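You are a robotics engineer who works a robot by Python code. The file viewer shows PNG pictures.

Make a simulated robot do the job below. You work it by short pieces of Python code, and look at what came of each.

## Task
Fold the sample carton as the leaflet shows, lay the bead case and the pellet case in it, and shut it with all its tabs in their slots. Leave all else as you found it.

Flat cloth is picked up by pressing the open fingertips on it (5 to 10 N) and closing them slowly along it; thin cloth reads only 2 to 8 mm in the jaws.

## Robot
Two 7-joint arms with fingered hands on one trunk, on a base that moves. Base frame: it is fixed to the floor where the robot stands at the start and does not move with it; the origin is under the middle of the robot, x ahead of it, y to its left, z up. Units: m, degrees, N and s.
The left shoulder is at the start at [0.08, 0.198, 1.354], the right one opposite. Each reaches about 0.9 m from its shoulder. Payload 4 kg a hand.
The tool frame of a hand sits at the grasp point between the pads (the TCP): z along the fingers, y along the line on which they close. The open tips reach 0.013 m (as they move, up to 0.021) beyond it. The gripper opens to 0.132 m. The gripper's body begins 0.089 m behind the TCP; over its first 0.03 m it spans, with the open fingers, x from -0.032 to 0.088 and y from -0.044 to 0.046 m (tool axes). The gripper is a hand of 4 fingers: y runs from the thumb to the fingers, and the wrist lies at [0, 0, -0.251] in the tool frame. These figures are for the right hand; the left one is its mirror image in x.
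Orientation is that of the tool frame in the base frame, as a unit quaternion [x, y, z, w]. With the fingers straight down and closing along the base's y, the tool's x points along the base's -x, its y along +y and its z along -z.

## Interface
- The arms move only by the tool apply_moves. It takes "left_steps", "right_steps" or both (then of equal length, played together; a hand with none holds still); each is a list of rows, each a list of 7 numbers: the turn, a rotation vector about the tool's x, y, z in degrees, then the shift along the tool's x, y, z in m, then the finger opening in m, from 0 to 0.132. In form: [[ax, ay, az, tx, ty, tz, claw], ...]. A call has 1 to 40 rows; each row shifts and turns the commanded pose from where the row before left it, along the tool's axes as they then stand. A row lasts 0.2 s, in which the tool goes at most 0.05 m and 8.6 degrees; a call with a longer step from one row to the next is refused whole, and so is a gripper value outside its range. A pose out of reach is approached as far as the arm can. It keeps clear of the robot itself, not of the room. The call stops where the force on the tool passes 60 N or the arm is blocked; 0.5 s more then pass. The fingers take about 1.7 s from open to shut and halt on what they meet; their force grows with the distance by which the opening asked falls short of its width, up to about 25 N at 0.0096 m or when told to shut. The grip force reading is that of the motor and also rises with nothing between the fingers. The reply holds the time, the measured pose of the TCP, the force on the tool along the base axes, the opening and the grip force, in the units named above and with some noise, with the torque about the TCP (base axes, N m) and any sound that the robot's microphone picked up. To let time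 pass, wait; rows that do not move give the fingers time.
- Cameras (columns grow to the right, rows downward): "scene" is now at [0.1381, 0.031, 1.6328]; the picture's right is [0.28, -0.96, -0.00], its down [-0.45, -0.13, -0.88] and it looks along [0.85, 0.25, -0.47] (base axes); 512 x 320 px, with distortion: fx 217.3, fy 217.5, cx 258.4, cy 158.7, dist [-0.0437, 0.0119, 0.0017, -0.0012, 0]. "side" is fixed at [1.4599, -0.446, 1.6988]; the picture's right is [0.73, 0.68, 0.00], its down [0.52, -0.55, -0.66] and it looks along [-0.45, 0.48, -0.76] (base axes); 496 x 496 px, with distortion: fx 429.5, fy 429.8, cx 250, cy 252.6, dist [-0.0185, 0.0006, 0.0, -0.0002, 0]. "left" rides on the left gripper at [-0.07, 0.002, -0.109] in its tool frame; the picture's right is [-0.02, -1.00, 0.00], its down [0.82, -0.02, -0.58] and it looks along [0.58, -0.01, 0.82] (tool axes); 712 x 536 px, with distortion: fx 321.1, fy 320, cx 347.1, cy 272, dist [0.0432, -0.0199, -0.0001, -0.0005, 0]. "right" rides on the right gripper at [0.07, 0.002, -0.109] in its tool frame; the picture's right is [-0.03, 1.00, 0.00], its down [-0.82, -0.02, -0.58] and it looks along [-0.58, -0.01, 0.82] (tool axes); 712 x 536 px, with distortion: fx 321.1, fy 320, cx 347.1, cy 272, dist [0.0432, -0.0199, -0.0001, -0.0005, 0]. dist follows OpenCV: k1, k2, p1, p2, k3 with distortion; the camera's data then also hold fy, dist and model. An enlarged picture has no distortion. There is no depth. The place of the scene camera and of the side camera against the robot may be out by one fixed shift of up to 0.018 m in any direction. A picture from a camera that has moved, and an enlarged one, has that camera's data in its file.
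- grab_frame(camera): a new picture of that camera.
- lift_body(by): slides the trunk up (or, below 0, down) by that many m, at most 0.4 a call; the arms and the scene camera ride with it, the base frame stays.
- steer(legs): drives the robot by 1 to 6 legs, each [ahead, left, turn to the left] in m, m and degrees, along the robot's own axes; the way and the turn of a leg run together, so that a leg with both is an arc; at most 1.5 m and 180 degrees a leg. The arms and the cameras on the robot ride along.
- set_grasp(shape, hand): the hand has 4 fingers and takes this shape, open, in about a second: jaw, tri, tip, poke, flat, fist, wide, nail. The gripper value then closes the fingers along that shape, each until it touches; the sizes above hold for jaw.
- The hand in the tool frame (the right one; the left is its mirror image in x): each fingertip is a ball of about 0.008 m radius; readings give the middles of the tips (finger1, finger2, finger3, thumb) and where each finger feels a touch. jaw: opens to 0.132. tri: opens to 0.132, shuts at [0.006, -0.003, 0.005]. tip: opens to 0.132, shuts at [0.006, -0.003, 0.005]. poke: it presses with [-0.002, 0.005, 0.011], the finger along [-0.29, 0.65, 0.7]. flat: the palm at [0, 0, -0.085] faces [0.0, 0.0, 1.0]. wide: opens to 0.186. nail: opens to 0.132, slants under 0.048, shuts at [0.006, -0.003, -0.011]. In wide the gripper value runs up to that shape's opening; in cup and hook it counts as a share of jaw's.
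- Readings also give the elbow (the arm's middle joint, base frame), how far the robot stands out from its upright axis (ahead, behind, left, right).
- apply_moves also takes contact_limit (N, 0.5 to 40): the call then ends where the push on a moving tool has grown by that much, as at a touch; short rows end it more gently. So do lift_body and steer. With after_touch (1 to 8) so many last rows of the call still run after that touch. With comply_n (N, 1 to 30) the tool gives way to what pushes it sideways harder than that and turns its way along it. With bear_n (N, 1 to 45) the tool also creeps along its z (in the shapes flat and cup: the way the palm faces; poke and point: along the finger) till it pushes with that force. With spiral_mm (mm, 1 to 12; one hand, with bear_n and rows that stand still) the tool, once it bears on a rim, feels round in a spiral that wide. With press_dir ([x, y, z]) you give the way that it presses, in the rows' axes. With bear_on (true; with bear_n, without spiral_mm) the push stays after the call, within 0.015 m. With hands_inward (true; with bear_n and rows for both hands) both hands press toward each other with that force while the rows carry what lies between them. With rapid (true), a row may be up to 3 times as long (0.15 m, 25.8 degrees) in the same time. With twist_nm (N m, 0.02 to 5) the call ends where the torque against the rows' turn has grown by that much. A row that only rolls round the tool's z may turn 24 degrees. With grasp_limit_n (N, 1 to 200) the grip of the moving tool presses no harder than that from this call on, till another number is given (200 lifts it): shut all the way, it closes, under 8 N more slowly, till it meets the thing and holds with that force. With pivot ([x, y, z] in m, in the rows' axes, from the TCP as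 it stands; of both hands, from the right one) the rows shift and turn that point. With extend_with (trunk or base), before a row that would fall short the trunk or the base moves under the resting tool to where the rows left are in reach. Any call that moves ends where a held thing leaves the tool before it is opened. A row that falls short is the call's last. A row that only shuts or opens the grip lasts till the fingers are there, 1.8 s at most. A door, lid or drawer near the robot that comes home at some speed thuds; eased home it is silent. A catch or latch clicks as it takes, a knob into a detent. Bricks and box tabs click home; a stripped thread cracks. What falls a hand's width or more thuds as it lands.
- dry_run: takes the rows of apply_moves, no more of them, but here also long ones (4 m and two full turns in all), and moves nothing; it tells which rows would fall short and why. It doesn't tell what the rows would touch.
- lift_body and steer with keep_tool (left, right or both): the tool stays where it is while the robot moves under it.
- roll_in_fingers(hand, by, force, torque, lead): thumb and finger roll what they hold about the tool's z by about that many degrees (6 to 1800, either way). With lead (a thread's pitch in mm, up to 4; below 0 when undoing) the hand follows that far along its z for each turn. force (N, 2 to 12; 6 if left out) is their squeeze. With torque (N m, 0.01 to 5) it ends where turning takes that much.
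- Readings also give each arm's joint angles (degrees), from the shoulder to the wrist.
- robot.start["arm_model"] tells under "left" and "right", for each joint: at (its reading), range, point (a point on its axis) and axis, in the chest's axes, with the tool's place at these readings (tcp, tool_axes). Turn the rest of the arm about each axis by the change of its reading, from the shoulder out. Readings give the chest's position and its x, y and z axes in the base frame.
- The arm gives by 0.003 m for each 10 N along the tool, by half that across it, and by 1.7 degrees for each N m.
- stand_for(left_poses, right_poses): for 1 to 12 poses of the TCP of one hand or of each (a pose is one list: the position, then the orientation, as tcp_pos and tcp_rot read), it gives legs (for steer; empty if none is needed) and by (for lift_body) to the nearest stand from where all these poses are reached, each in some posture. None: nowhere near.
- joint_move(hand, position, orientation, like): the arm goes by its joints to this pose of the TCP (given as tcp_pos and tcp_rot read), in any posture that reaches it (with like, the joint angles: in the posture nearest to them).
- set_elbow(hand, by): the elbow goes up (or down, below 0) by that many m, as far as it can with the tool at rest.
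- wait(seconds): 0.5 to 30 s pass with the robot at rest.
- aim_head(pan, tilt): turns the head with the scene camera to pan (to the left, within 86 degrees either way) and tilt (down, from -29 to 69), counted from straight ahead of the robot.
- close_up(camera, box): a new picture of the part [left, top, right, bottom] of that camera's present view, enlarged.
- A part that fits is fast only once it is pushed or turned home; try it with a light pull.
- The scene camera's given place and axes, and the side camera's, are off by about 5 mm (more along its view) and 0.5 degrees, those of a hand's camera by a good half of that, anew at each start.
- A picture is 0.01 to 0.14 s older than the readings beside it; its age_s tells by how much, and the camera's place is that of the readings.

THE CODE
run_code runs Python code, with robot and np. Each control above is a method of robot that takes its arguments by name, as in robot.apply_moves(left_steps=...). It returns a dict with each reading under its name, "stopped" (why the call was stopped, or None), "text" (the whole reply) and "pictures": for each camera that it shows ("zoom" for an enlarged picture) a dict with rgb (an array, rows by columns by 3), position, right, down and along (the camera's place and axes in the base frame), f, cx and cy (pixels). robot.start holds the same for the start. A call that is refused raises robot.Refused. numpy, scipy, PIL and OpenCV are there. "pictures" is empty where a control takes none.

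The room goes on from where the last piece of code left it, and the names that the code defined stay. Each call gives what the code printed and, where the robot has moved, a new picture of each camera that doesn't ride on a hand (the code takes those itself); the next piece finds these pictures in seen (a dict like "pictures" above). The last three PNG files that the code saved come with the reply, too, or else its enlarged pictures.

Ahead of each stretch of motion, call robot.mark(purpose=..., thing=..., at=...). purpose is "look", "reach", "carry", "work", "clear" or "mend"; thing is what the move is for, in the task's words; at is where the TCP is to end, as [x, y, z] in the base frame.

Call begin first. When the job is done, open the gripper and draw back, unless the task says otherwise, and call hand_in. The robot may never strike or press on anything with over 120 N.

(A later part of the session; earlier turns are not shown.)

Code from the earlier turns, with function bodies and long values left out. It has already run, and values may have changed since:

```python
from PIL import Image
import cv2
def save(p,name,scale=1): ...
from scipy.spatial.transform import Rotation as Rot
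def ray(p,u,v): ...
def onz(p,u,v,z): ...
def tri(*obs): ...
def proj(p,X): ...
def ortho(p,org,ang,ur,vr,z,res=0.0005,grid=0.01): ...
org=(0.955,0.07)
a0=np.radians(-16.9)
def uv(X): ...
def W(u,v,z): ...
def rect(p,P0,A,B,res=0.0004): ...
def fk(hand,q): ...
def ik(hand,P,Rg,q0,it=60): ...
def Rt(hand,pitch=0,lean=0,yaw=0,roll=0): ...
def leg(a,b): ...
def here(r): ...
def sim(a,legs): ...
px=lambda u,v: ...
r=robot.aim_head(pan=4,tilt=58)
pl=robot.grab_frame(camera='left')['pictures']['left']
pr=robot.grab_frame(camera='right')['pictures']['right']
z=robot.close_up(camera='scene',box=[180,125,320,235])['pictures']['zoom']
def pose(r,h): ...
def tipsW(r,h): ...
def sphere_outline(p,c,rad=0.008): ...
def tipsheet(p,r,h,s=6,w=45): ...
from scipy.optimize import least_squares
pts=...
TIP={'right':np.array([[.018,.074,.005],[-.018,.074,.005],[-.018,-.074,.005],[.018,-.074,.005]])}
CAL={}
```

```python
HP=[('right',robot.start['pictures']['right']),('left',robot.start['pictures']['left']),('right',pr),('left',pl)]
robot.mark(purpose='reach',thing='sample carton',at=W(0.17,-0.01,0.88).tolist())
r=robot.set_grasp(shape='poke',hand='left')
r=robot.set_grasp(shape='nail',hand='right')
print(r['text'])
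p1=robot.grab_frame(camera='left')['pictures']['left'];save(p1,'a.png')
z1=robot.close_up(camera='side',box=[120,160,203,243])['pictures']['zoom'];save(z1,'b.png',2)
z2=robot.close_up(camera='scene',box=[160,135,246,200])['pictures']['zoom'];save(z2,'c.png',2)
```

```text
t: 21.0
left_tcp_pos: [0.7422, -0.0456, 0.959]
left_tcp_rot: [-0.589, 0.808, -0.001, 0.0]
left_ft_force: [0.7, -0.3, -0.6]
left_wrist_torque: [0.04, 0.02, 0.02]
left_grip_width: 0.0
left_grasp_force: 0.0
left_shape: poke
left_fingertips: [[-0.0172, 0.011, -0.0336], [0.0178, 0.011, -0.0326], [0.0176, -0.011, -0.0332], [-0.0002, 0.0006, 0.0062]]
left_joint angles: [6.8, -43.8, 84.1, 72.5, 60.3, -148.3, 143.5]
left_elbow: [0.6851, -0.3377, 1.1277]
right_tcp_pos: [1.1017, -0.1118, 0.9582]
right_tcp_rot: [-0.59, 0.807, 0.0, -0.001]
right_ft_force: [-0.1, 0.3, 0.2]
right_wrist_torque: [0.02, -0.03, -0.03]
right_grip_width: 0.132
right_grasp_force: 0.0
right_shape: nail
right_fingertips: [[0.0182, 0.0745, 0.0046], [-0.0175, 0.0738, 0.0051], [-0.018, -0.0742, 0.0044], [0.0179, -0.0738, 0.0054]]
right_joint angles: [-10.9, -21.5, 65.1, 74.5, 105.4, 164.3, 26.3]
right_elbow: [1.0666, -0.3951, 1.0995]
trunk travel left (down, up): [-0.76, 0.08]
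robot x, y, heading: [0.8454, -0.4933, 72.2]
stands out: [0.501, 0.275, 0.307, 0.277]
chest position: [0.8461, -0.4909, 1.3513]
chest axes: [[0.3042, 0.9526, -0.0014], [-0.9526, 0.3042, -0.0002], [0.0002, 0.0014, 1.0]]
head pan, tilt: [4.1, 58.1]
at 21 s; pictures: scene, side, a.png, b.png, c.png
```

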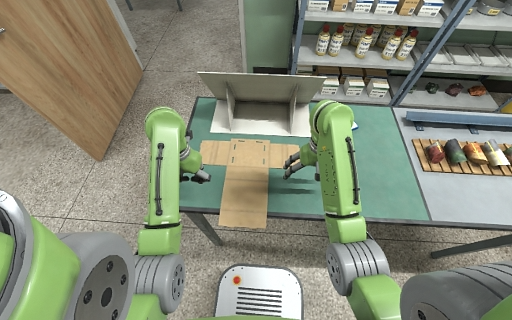

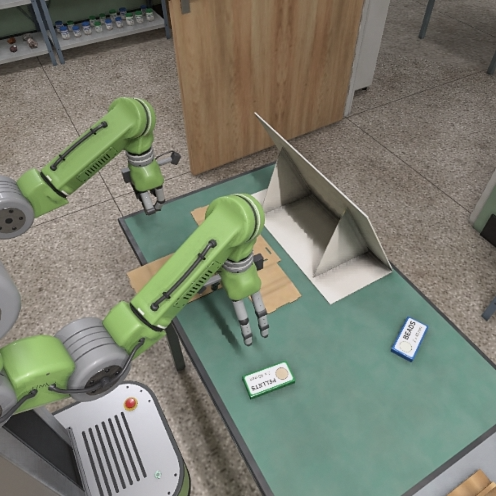

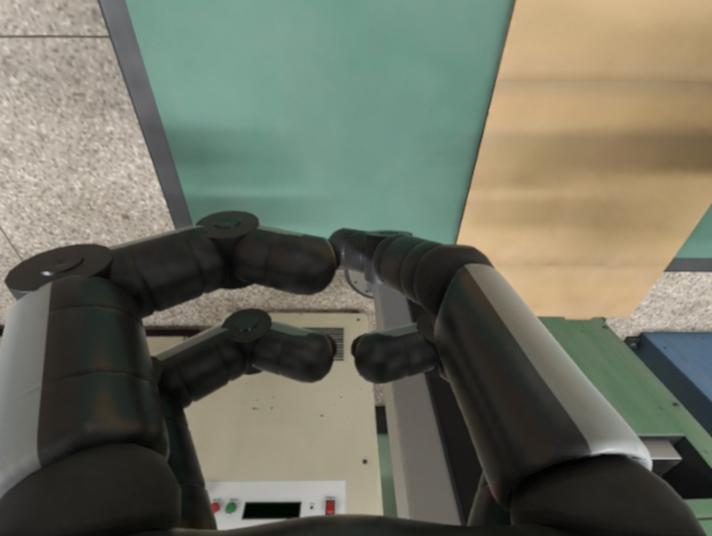

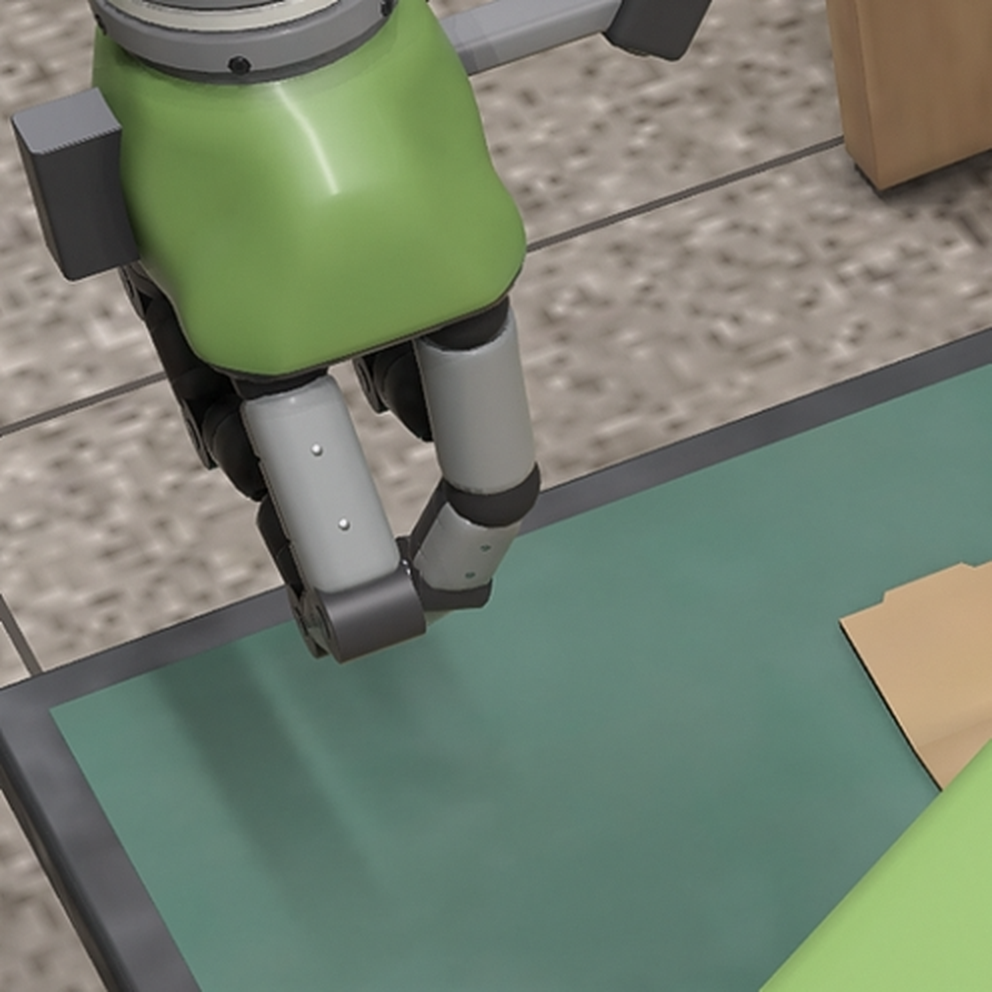

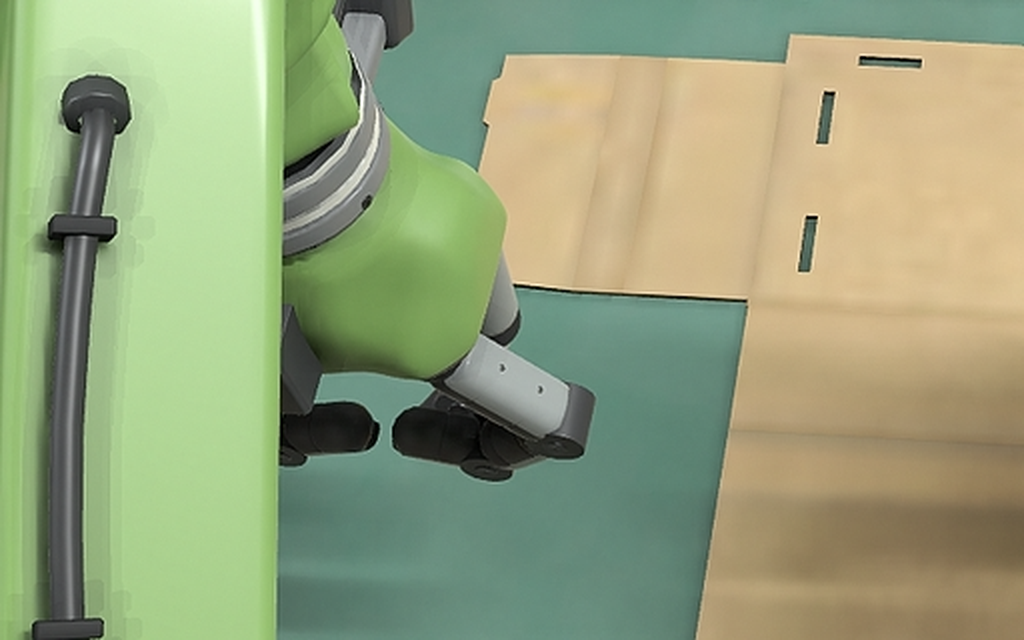

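```python
CF=dict(u=-0.0156,v=-0.004,z=0.865,a=0.0)
def Bm():
    a=a0+np.radians(CF['a']);return np.array([[np.cos(a),-np.sin(a),0],[np.sin(a),np.cos(a),0],[0,0,1]])
def Wc(p): return W(CF['u'],CF['v'],CF['z'])+Bm()@(np.array(p,float)/1000)
def Cw(X): return (np.array(X)-W(CF['u'],CF['v'],CF['z']))@Bm()*1000
R00=np.array([[0,-1,0],[-1,0,0],[0,0,-1.]]).T
def Ro(pitch=0,lean=0,yaw=0,roll=0):
    return Bm()@(Rot.from_euler('z',yaw,degrees=True)*Rot.from_euler('y',lean,degrees=True)*Rot.from_euler('x',pitch,degrees=True)).as_matrix()@R00@Rot.from_euler('z',roll,degrees=True).as_matrix()
def at(pc,R,off=(0,0,0)): return Wc(pc)-R@np.array(off,float)/1000,R
CMD={h:list(pose(r,h))+[r[h+'_grip_width']] for h in ('left','right')}
CMD['left'][2]=0.0;CMD['right'][2]=0.132
def dense(start,wps,step=0.03,turn=7,gstep=0.016,n=None):
    """wps: list of (p,R,g); polyline resampled evenly in time"""
    P=[tuple(start)]+[tuple(w) for w in wps];T=[0]
    for a,b in zip(P[:-1],P[1:]):
        T.append(T[-1]+max(np.linalg.norm(b[0]-a[0])/step,np.degrees(Rot.from_matrix(a[1].T@b[1]).magnitude())/turn,abs(b[2]-a[2])/gstep,1e-6))
    N=n or max(1,int(np.ceil(T[-1]-1e-6)));out=[]
    for k in range(1,N+1):
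        t=T[-1]*k/N;i=min(max(np.searchsorted(T,t)-1,0),len(P)-2);s=(t-T[i])/(T[i+1]-T[i]);a,b=P[i],P[i+1]
        out.append((a[0]+s*(b[0]-a[0]),a[1]@Rot.from_rotvec(s*Rot.from_matrix(a[1].T@b[1]).as_rotvec()).as_matrix(),a[2]+s*(b[2]-a[2])))
    return out
def torows(start,seq):
    p,R=start[0],start[1];rows=[]
    for q,S,g in seq:
        rows.append([float(x) for x in np.r_[np.degrees(Rot.from_matrix(R.T@S).as_rotvec()),R.T@(q-p),min(max(g,0),0.186)]]);p,R=q,S
    return rows
LOG=[]
def show(r,hands=('left','right')):
    print('t',r['t'],'stopped',r['stopped'])
    for h in hands:
        p,R=pose(r,h)
        print(' ',h,'tcp',np.round(Cw(p),1),'cmd-err',np.round((p-CMD[h][0])@Bm()*1000,1),round(np.degrees(Rot.from_matrix(R.T@CMD[h][1]).magnitude()),1),'F',np.round(np.array(r[h+'_ft_force'])@Bm(),1),'T',np.round(np.array(r[h+'_wrist_torque'])@Bm(),2),'w',r[h+'_grip_width'],'gf',r[h+'_grasp_force'],'q',np.round(r[h+'_joint angles']).astype(int))
    base=set(robot.start.keys())
    for k in r:
        if k not in base: print('  *',k,r[k])
def play(left=None,right=None,dry=False,quiet=False,**kw):
    global r
    seqs={h:s for h,s in (('left',left),('right',right)) if s}
    N=max(len(s) for s in seqs.values())
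    args={h+'_steps':torows(CMD[h],s+[s[-1]]*(N-len(s))) for h,s in seqs.items()}
    if dry:
        d=robot.dry_run(**args);print(N,'rows:',d['text']);return d
    r=robot.apply_moves(**args,**kw)
    for h,s in seqs.items():
        CMD[h]=list(s[-1])
        if r['stopped'] or 'bear_n' in kw or 'comply_n' in kw: CMD[h][0]=pose(r,h)[0]
    LOG.append({k:v for k,v in r.items() if k!='pictures'})
    if not quiet: show(r,tuple(seqs))
    return r
def path(h,wps,**k): return dense(CMD[h],wps,**k)
RH=Ro(pitch=22,lean=-22)
print('thumb dir',Bm().T@RH@np.array([0.29,0.65,0.7]))
for n,q in [('PIP',(18,57,-43)),('DIP',(18,31,-31)),('PIP3',(18,-57,-43)),('cam',(-80,0,-109)),('block',(48,0,-110)),('wrist',(0,0,-251))]:
    print(n,np.round(Bm().T@RH@(np.array(q)-[0,0.6,6.2]),0))
Lw=[(*at((-30,-35,3+8+15),RH,(0,0.6,6.2)),0.0)]
Rw=[(*at((190,-6,45),Ro()),0.045)]
play(left=path('left',Lw),right=path('right',Rw),dry=True)
```

```text
thumb dir [-0.3188 -0.0067 -0.946 ]
PIP [-67. -35.  15.]
DIP [-39. -31.  14.]
PIP3 [ 39. -35.  58.]
cam [-51.  31. 127.]
block [-33. -88.  83.]
wrist [-89. -96. 221.]
7 rows: every row is in reach
left fingertips at the last pose, as now bent (base frame): [[0.875, 0.055, 0.927], [0.87, 0.021, 0.914], [0.889, 0.015, 0.922], [0.899, 0.045, 0.891]]
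right fingertips at the last pose, as now bent (base frame): [[1.043, 0.013, 0.905], [1.054, 0.048, 0.905], [1.195, 0.005, 0.906], [1.185, -0.03, 0.906]]
at 21 s; pictures: scene, side
```

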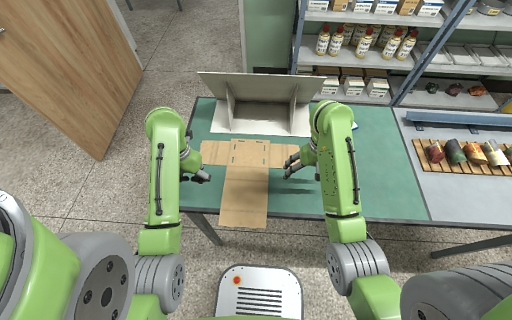

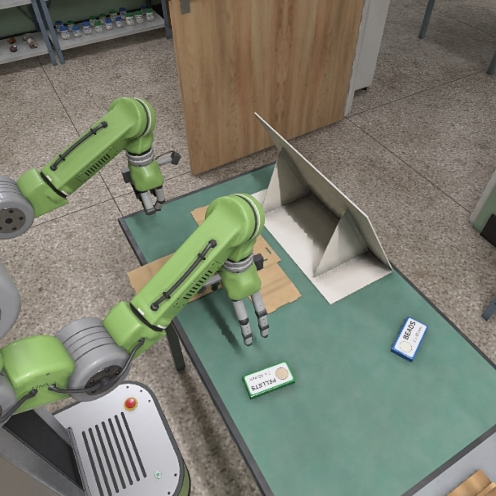

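```python
robot.mark(purpose='reach',thing='sample carton',at=Rw[0][0].tolist())
play(left=path('left',Lw),right=path('right',Rw))
print(r['left_fingertips'],r['right_fingertips'])
def snap(c): return robot.grab_frame(camera=c)['pictures'][c]
def zoom(c,X,half):
    p=snap(c);u,v=proj(p,X)[0];H,Wd=p['rgb'].shape[:2];hy=half*H/Wd
    u=min(max(u,half),Wd-half);v=min(max(v,hy),H-hy)
    return robot.close_up(camera=c,box=[int(u-half),int(v-hy),int(u+half),int(v+hy)])['pictures']['zoom']
pr=snap('right');pl=snap('left');HP+=[('right',pr),('left',pl)]
save(pr,'a.png',1.5);save(pl,'b.png',1.5)
z=zoom('side',pose(r,'right')[0]+[0.012,0,0.03],42);save(z,'c.png',2)
```

```text
t 23.4 stopped None
  left tcp [-33.7 -38.5  30.3] cmd-err [-2.1 -1.1 -1.3] 0.1 F [-0.1 -0.6  0. ] T [ 0.    0.02 -0.02] w 0.0 gf 0.0 q [  1 -26  56  74  50 -98 126]
  right tcp [191.1  -7.3  46. ] cmd-err [ 1.1 -1.3  1. ] 0.4 F [-0.4 -0.7 -0.4] T [0.02 0.01 0.03] w 0.047 gf 0.0 q [-11  11  40  57 128 138  48]
  * left joints allow a turn about the tool's z of [300.0, -50.0]
  * right joints allow a turn about the tool's z of [130.0, -230.0]
[[-0.0172, 0.011, -0.0336], [0.0178, 0.011, -0.0326], [0.0176, -0.011, -0.0332], [-0.0002, 0.0006, 0.0062]] [[0.0186, 0.0298, -0.0112], [-0.0182, 0.0298, -0.0109], [-0.018, -0.0307, -0.0108], [0.0175, -0.0314, -0.0104]]
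at 23 s; pictures: scene, side, a.png, b.png, c.png
```

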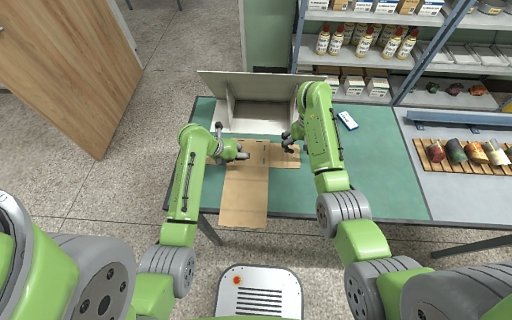

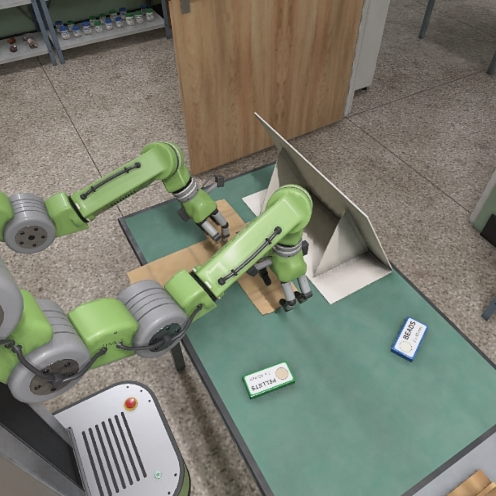

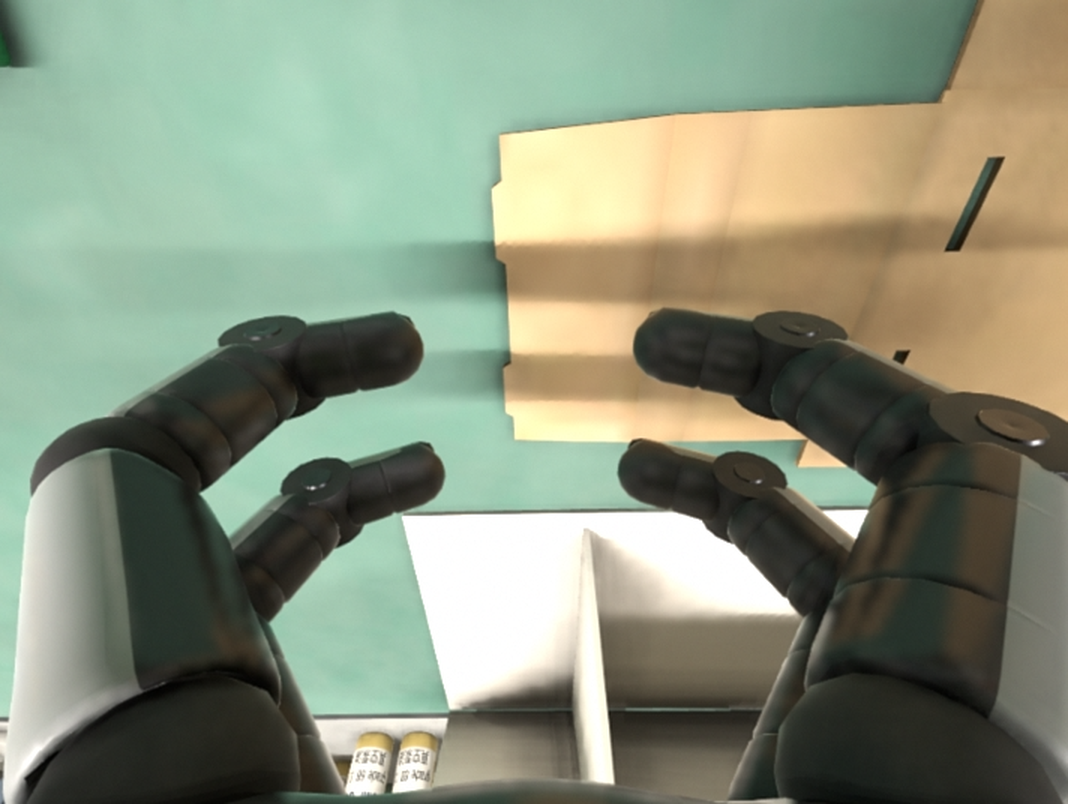

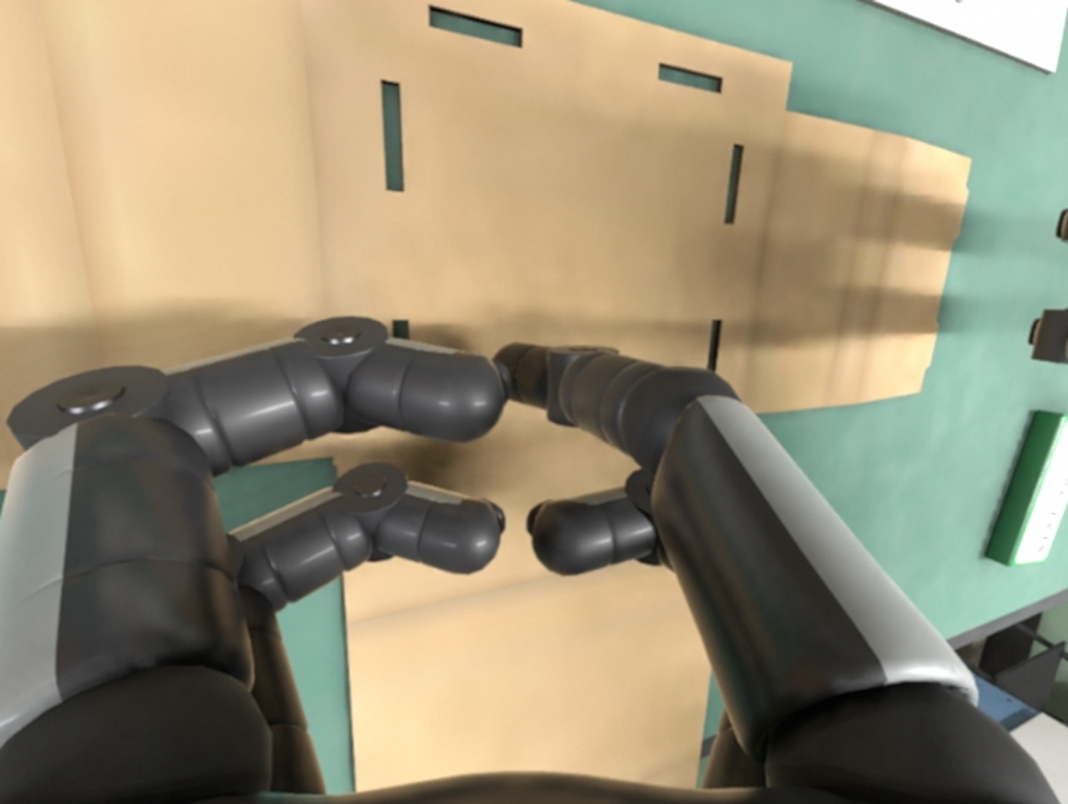

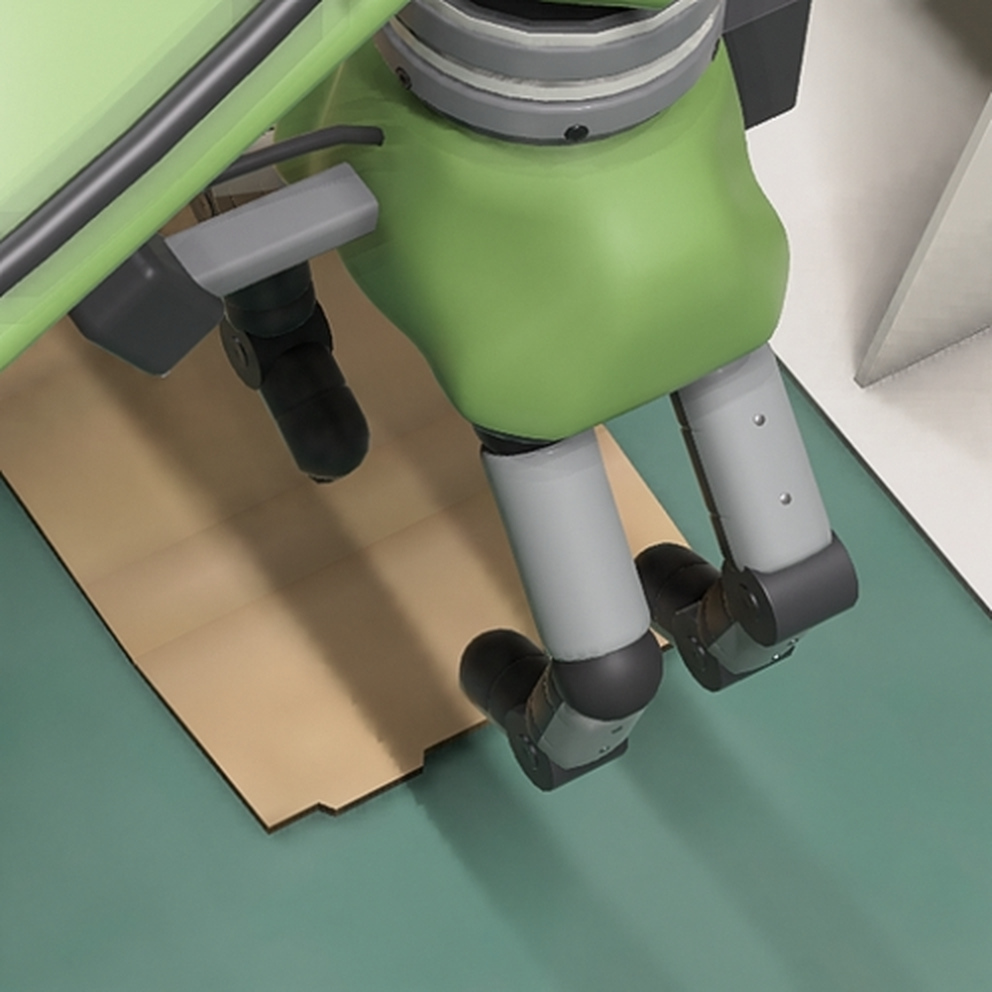

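```python
def crop(p,u,v,w,s,gamma=1):
    u0,v0=int(u-w),int(v-w)
    M=np.array([[s,0,-u0*s+(s-1)/2],[0,s,-v0*s+(s-1)/2]],float)
    t=cv2.warpAffine(p['rgb'],M,(2*w*s,2*w*s),flags=cv2.INTER_CUBIC)
    return (255*(t/255.)**gamma).astype(np.uint8)
def orthoC(p,ur,vr,z,res=0.25):
    o=Wc((0,0,0));im=ortho(p,o[:2],-16.9+CF['a'],np.array(ur)/1000,np.array(vr)/1000,o[2]+z/1000,res=res/1000);return im
def fixcam(h,p,k=1.0):
    A=np.array([p['right'],p['down'],p['along']]).T;c=CAL[h];R=A@c['A0'].T
    A2=R@Rot.from_rotvec(k*c['dr']).as_matrix()@c['A0']
    return dict(p,position=p['position']+R@(k*c['dp']),right=A2[:,0],down=A2[:,1],along=A2[:,2])
Image.fromarray(orthoC(pr,(30,230),(-90,90),3,0.2)).save('a.png')
Image.fromarray(orthoC(pl,(-100,200),(-90,90),3,0.25)).save('b.png')
z=robot.close_up(camera='right',box=[200,190,320,280])['pictures']['zoom']
Image.fromarray((255*(cv2.resize(z['rgb'],None,fx=1.5,fy=1.5,interpolation=cv2.INTER_CUBIC)/255.)**0.6).astype(np.uint8)).save('c.png')
```

```text
at 23 s; pictures: a.png, b.png, c.png
```

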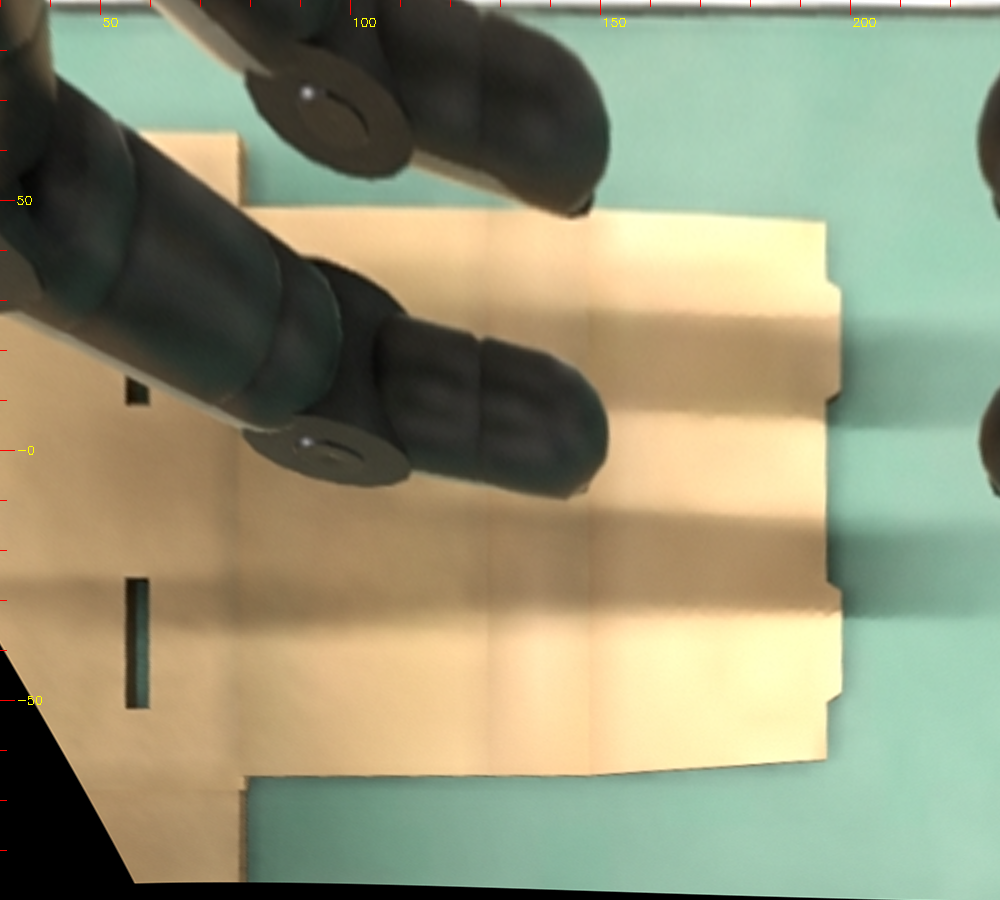

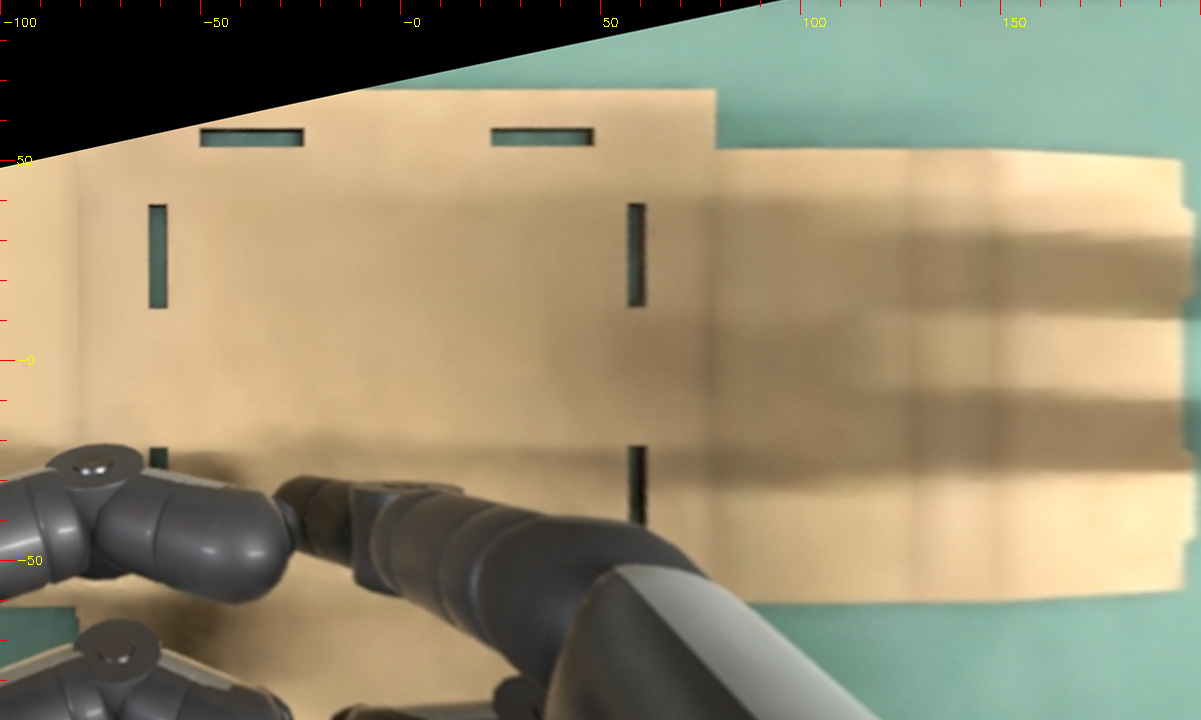

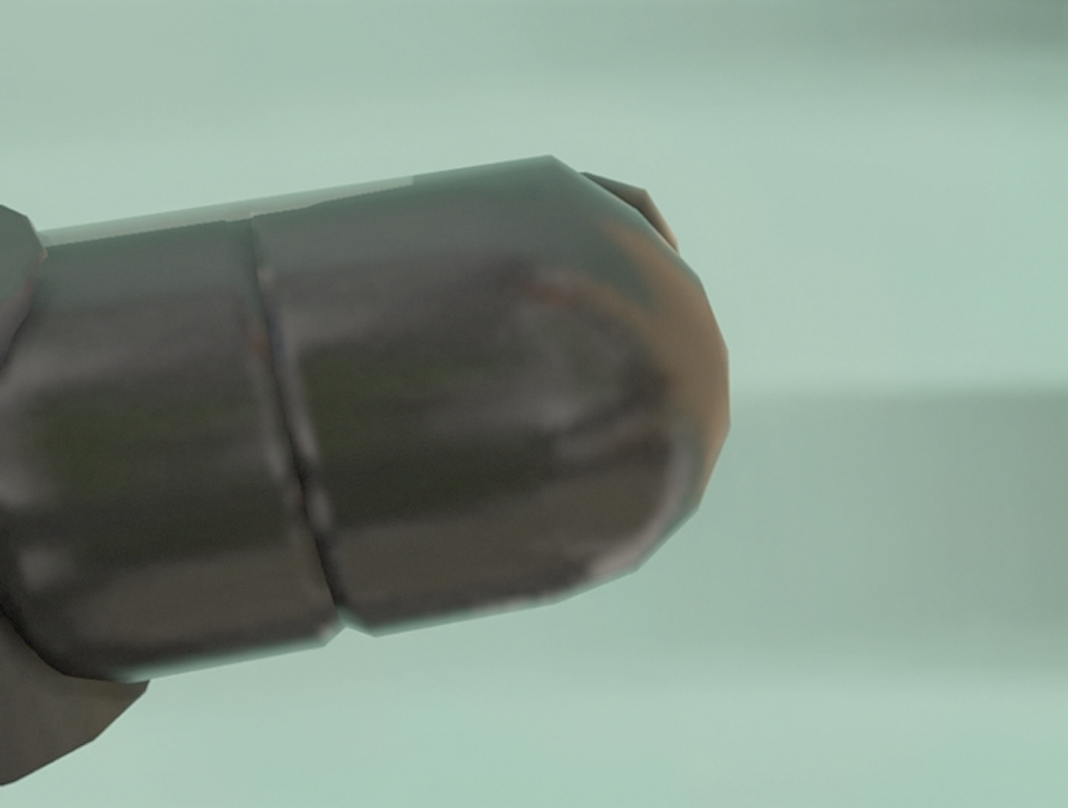

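```python
def still(h,n,g=None): return [(CMD[h][0],CMD[h][1],CMD[h][2] if g is None else g)]*n
def down(h): return [float(x) for x in CMD[h][1].T@np.array([0,0,-1.])]
robot.mark(purpose='work',thing='sample carton',at=(CMD['left'][0]-[0,0,0.014]).tolist())
play(left=path('left',[(CMD['left'][0]-[0,0,0.006],RH,0.0)],n=2)+[(CMD['left'][0]-[0,0,0.006],RH,0.0)]*5,bear_n=12,press_dir=down('left'),bear_on=True)
print(r['text'])
print(Cw(tipsW(r,'left')))
```

```text
t 25.0 stopped None
  left tcp [-32.6 -37.4  11.8] cmd-err [0. 0. 0.] 0.7 F [-0.3 -0.1 12. ] T [ 0.   -0.08  0.02] w 0.0 gf 0.0 q [  1 -25  54  73  49 -94 122]
  * left_mean force [-0.43, -0.09, 8.85]
  * left_still pressing with 12
  * left_touch [None, None, None, [0.0055, -0.0009, 0.0136]]
  * right_mean force [0.03, 0.13, -0.13]
  * left joints allow a turn about the tool's z of [300.0, -50.0]
t: 25.0
left_tcp_pos: [0.8968, 0.0444, 0.8768]
left_tcp_rot: [-0.602, 0.751, -0.038, 0.268]
left_ft_force: [-0.3, 0.0, 12.0]
left_mean force: [-0.43, -0.09, 8.85]
left_still pressing with: 12
left_wrist_torque: [-0.02, -0.08, 0.02]
left_grip_width: 0.0
left_grasp_force: 0.0
left_shape: poke
left_fingertips: [[-0.0172, 0.011, -0.0336], [0.0178, 0.011, -0.0326], [0.0176, -0.011, -0.0332], [-0.0002, 0.0006, 0.0062]]
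left_touch: [-, -, -, [0.0055, -0.0009, 0.0136]]
left_joint angles: [0.7, -24.6, 53.6, 72.6, 48.9, -93.5, 122.4]
left_elbow: [0.6957, -0.316, 1.0622]
right_tcp_pos: [1.12, 0.008, 0.9095]
right_tcp_rot: [-0.593, 0.805, -0.001, -0.001]
right_ft_force: [-0.4, 0.0, -0.8]
right_mean force: [0.03, 0.13, -0.13]
right_wrist_torque: [-0.01, 0.01, -0.04]
right_grip_width: 0.044
right_grasp_force: 0.0
right_shape: nail
right_fingertips: [[0.0186, 0.0298, -0.0112], [-0.0182, 0.0298, -0.0109], [-0.018, -0.0307, -0.0108], [0.0176, -0.031, -0.0114]]
right_joint angles: [-10.6, 11.4, 39.2, 57.0, 127.6, 137.7, 47.7]
right_elbow: [1.08, -0.2917, 1.1061]
left joints allow a turn about the tool's z of: [300.0, -50.0]
trunk travel left (down, up): [-0.76, 0.08]
robot x, y, heading: [0.8454, -0.4933, 72.2]
stands out: [0.621, 0.275, 0.275, 0.277]
chest position: [0.8461, -0.4922, 1.3481]
chest axes: [[0.3042, 0.9526, -0.0006], [-0.9526, 0.3042, 0.0001], [0.0003, 0.0006, 1.0]]
head pan, tilt: [4.1, 58.1]
[[-57.1058 -34.4214  42.4349]
 [-51.7395 -66.345   29.0899]
 [-31.6285 -66.4637  38.0306]
 [-31.0469 -34.8424   6.3523]]
at 25 s; pictures: scene, side
```

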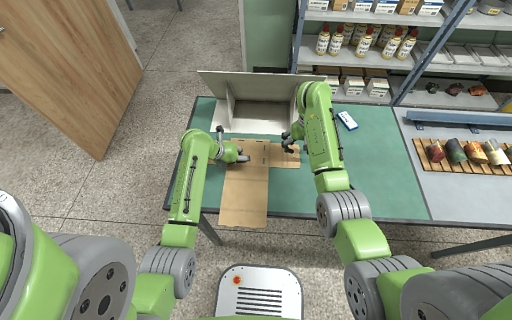

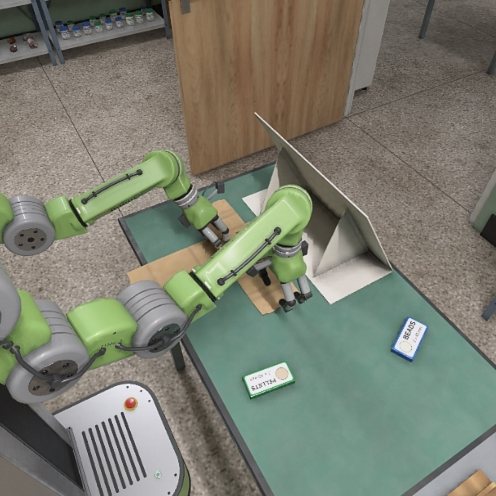

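```python
pl2=snap('left');HP.append(('left',pl2))
Image.fromarray(orthoC(pl2,(-100,200),(-90,90),3,0.25)).save('a.png')
Image.fromarray(orthoC(fixcam('left',pl2),(-100,200),(-90,90),-2,0.25)).save('b.png')
Image.fromarray(orthoC(fixcam('left',pl),(-100,200),(-90,90),-2,0.25)).save('c.png')
```

```text
at 25 s; pictures: a.png, b.png, c.png
```

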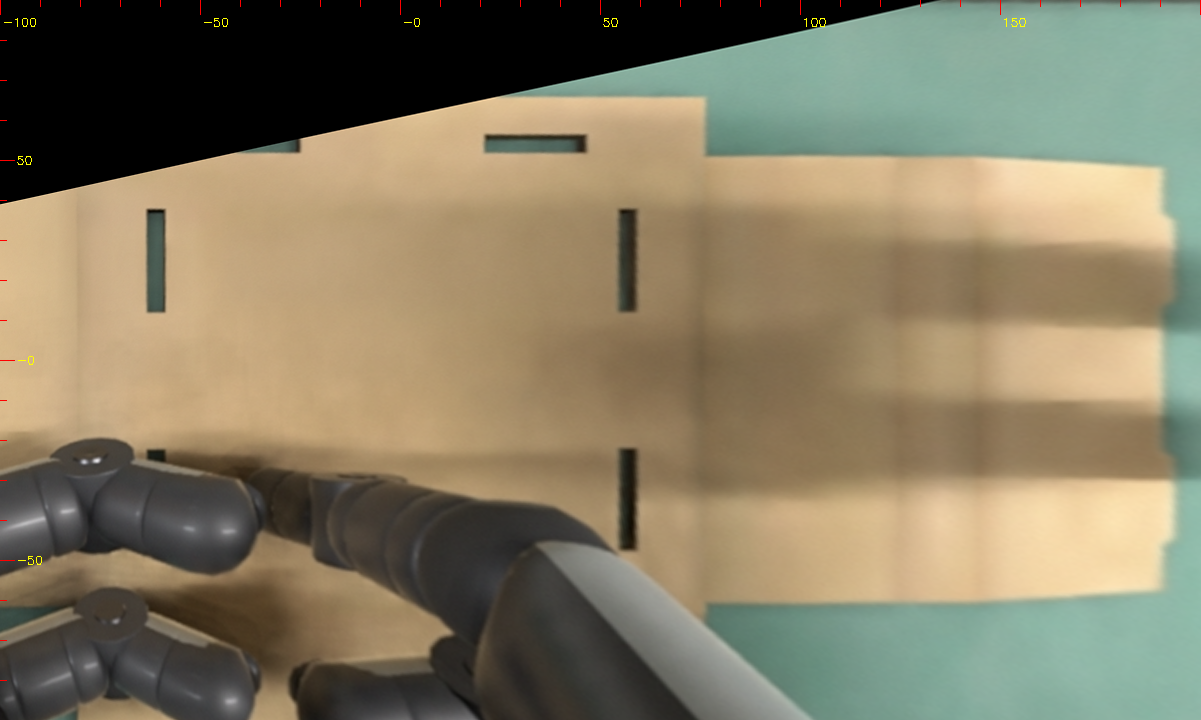

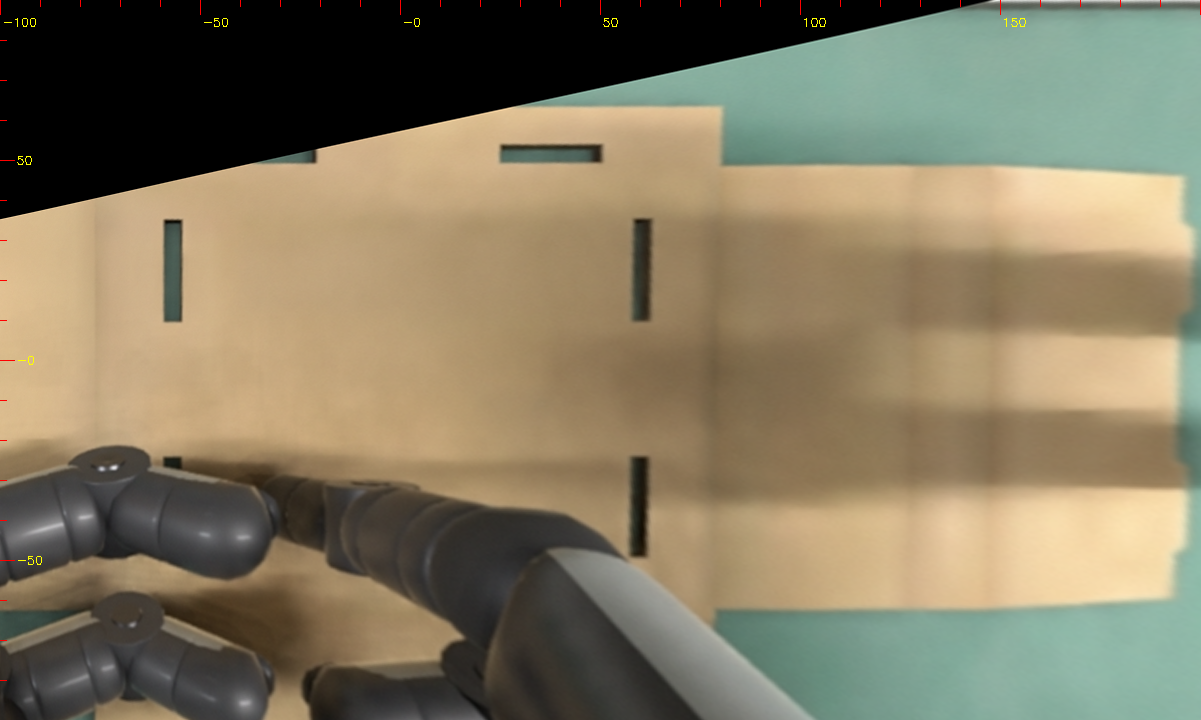

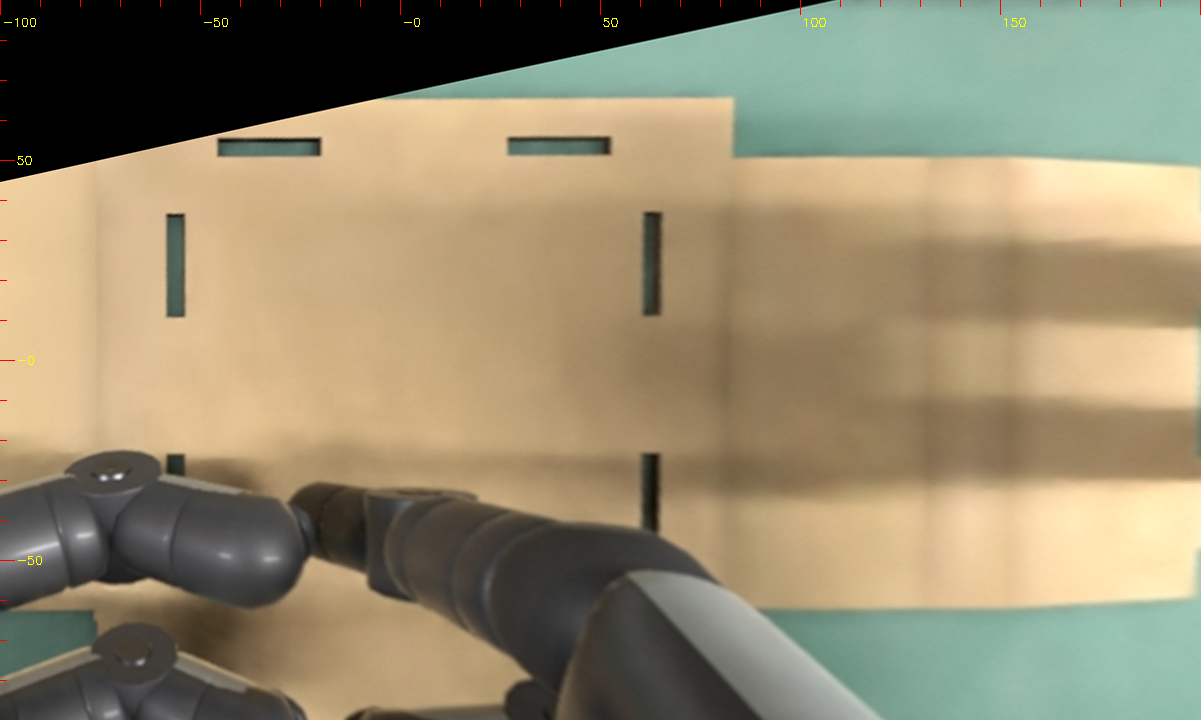

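```python
TH=np.array([18,-31,-11.])
RN=Ro(lean=4)
w=at((212,-37,12),RN,TH)
robot.mark(purpose='reach',thing='sample carton',at=w[0].tolist())
seq=path('right',[(*w,0.045)],step=0.015)
play(right=seq,quiet=True)
play(right=still('right',4),bear_n=3,press_dir=down('right'))
print(Cw(tipsW(r,'right')))
pr=snap('right');save(pr,'a.png',1.5)
z=zoom('side',Wc((200,-20,10)),42);save(z,'b.png',2)
z=zoom('right',Wc((200,-37,3)),60);save(z,'c.png',1.5)
```

```text
t 27.3 stopped None
  right tcp [181.5 -22.1  -1.5] cmd-err [0. 0. 0.] 0.4 F [ 0.  -0.1  0.8] T [0.   0.   0.05] w 0.044 gf 0.1 q [-10  10  32  61 138 128  54]
  * left_mean force [0.5, -1.41, 11.81]
  * left_still pressing with 12
  * left_touch [None, None, None, [0.0043, -0.0001, 0.0132]]
  * right_mean force [0.1, 0.09, -0.04]
  * right joints allow a turn about the tool's z of [120.0, -230.0]
[[152.356  -40.6092  11.5639]
 [152.4554  -3.8096  11.2332]
 [212.8289  -4.2068   7.3367]
 [213.0516 -39.8072   7.947 ]]
at 27 s; pictures: scene, side, a.png, b.png, c.png
```

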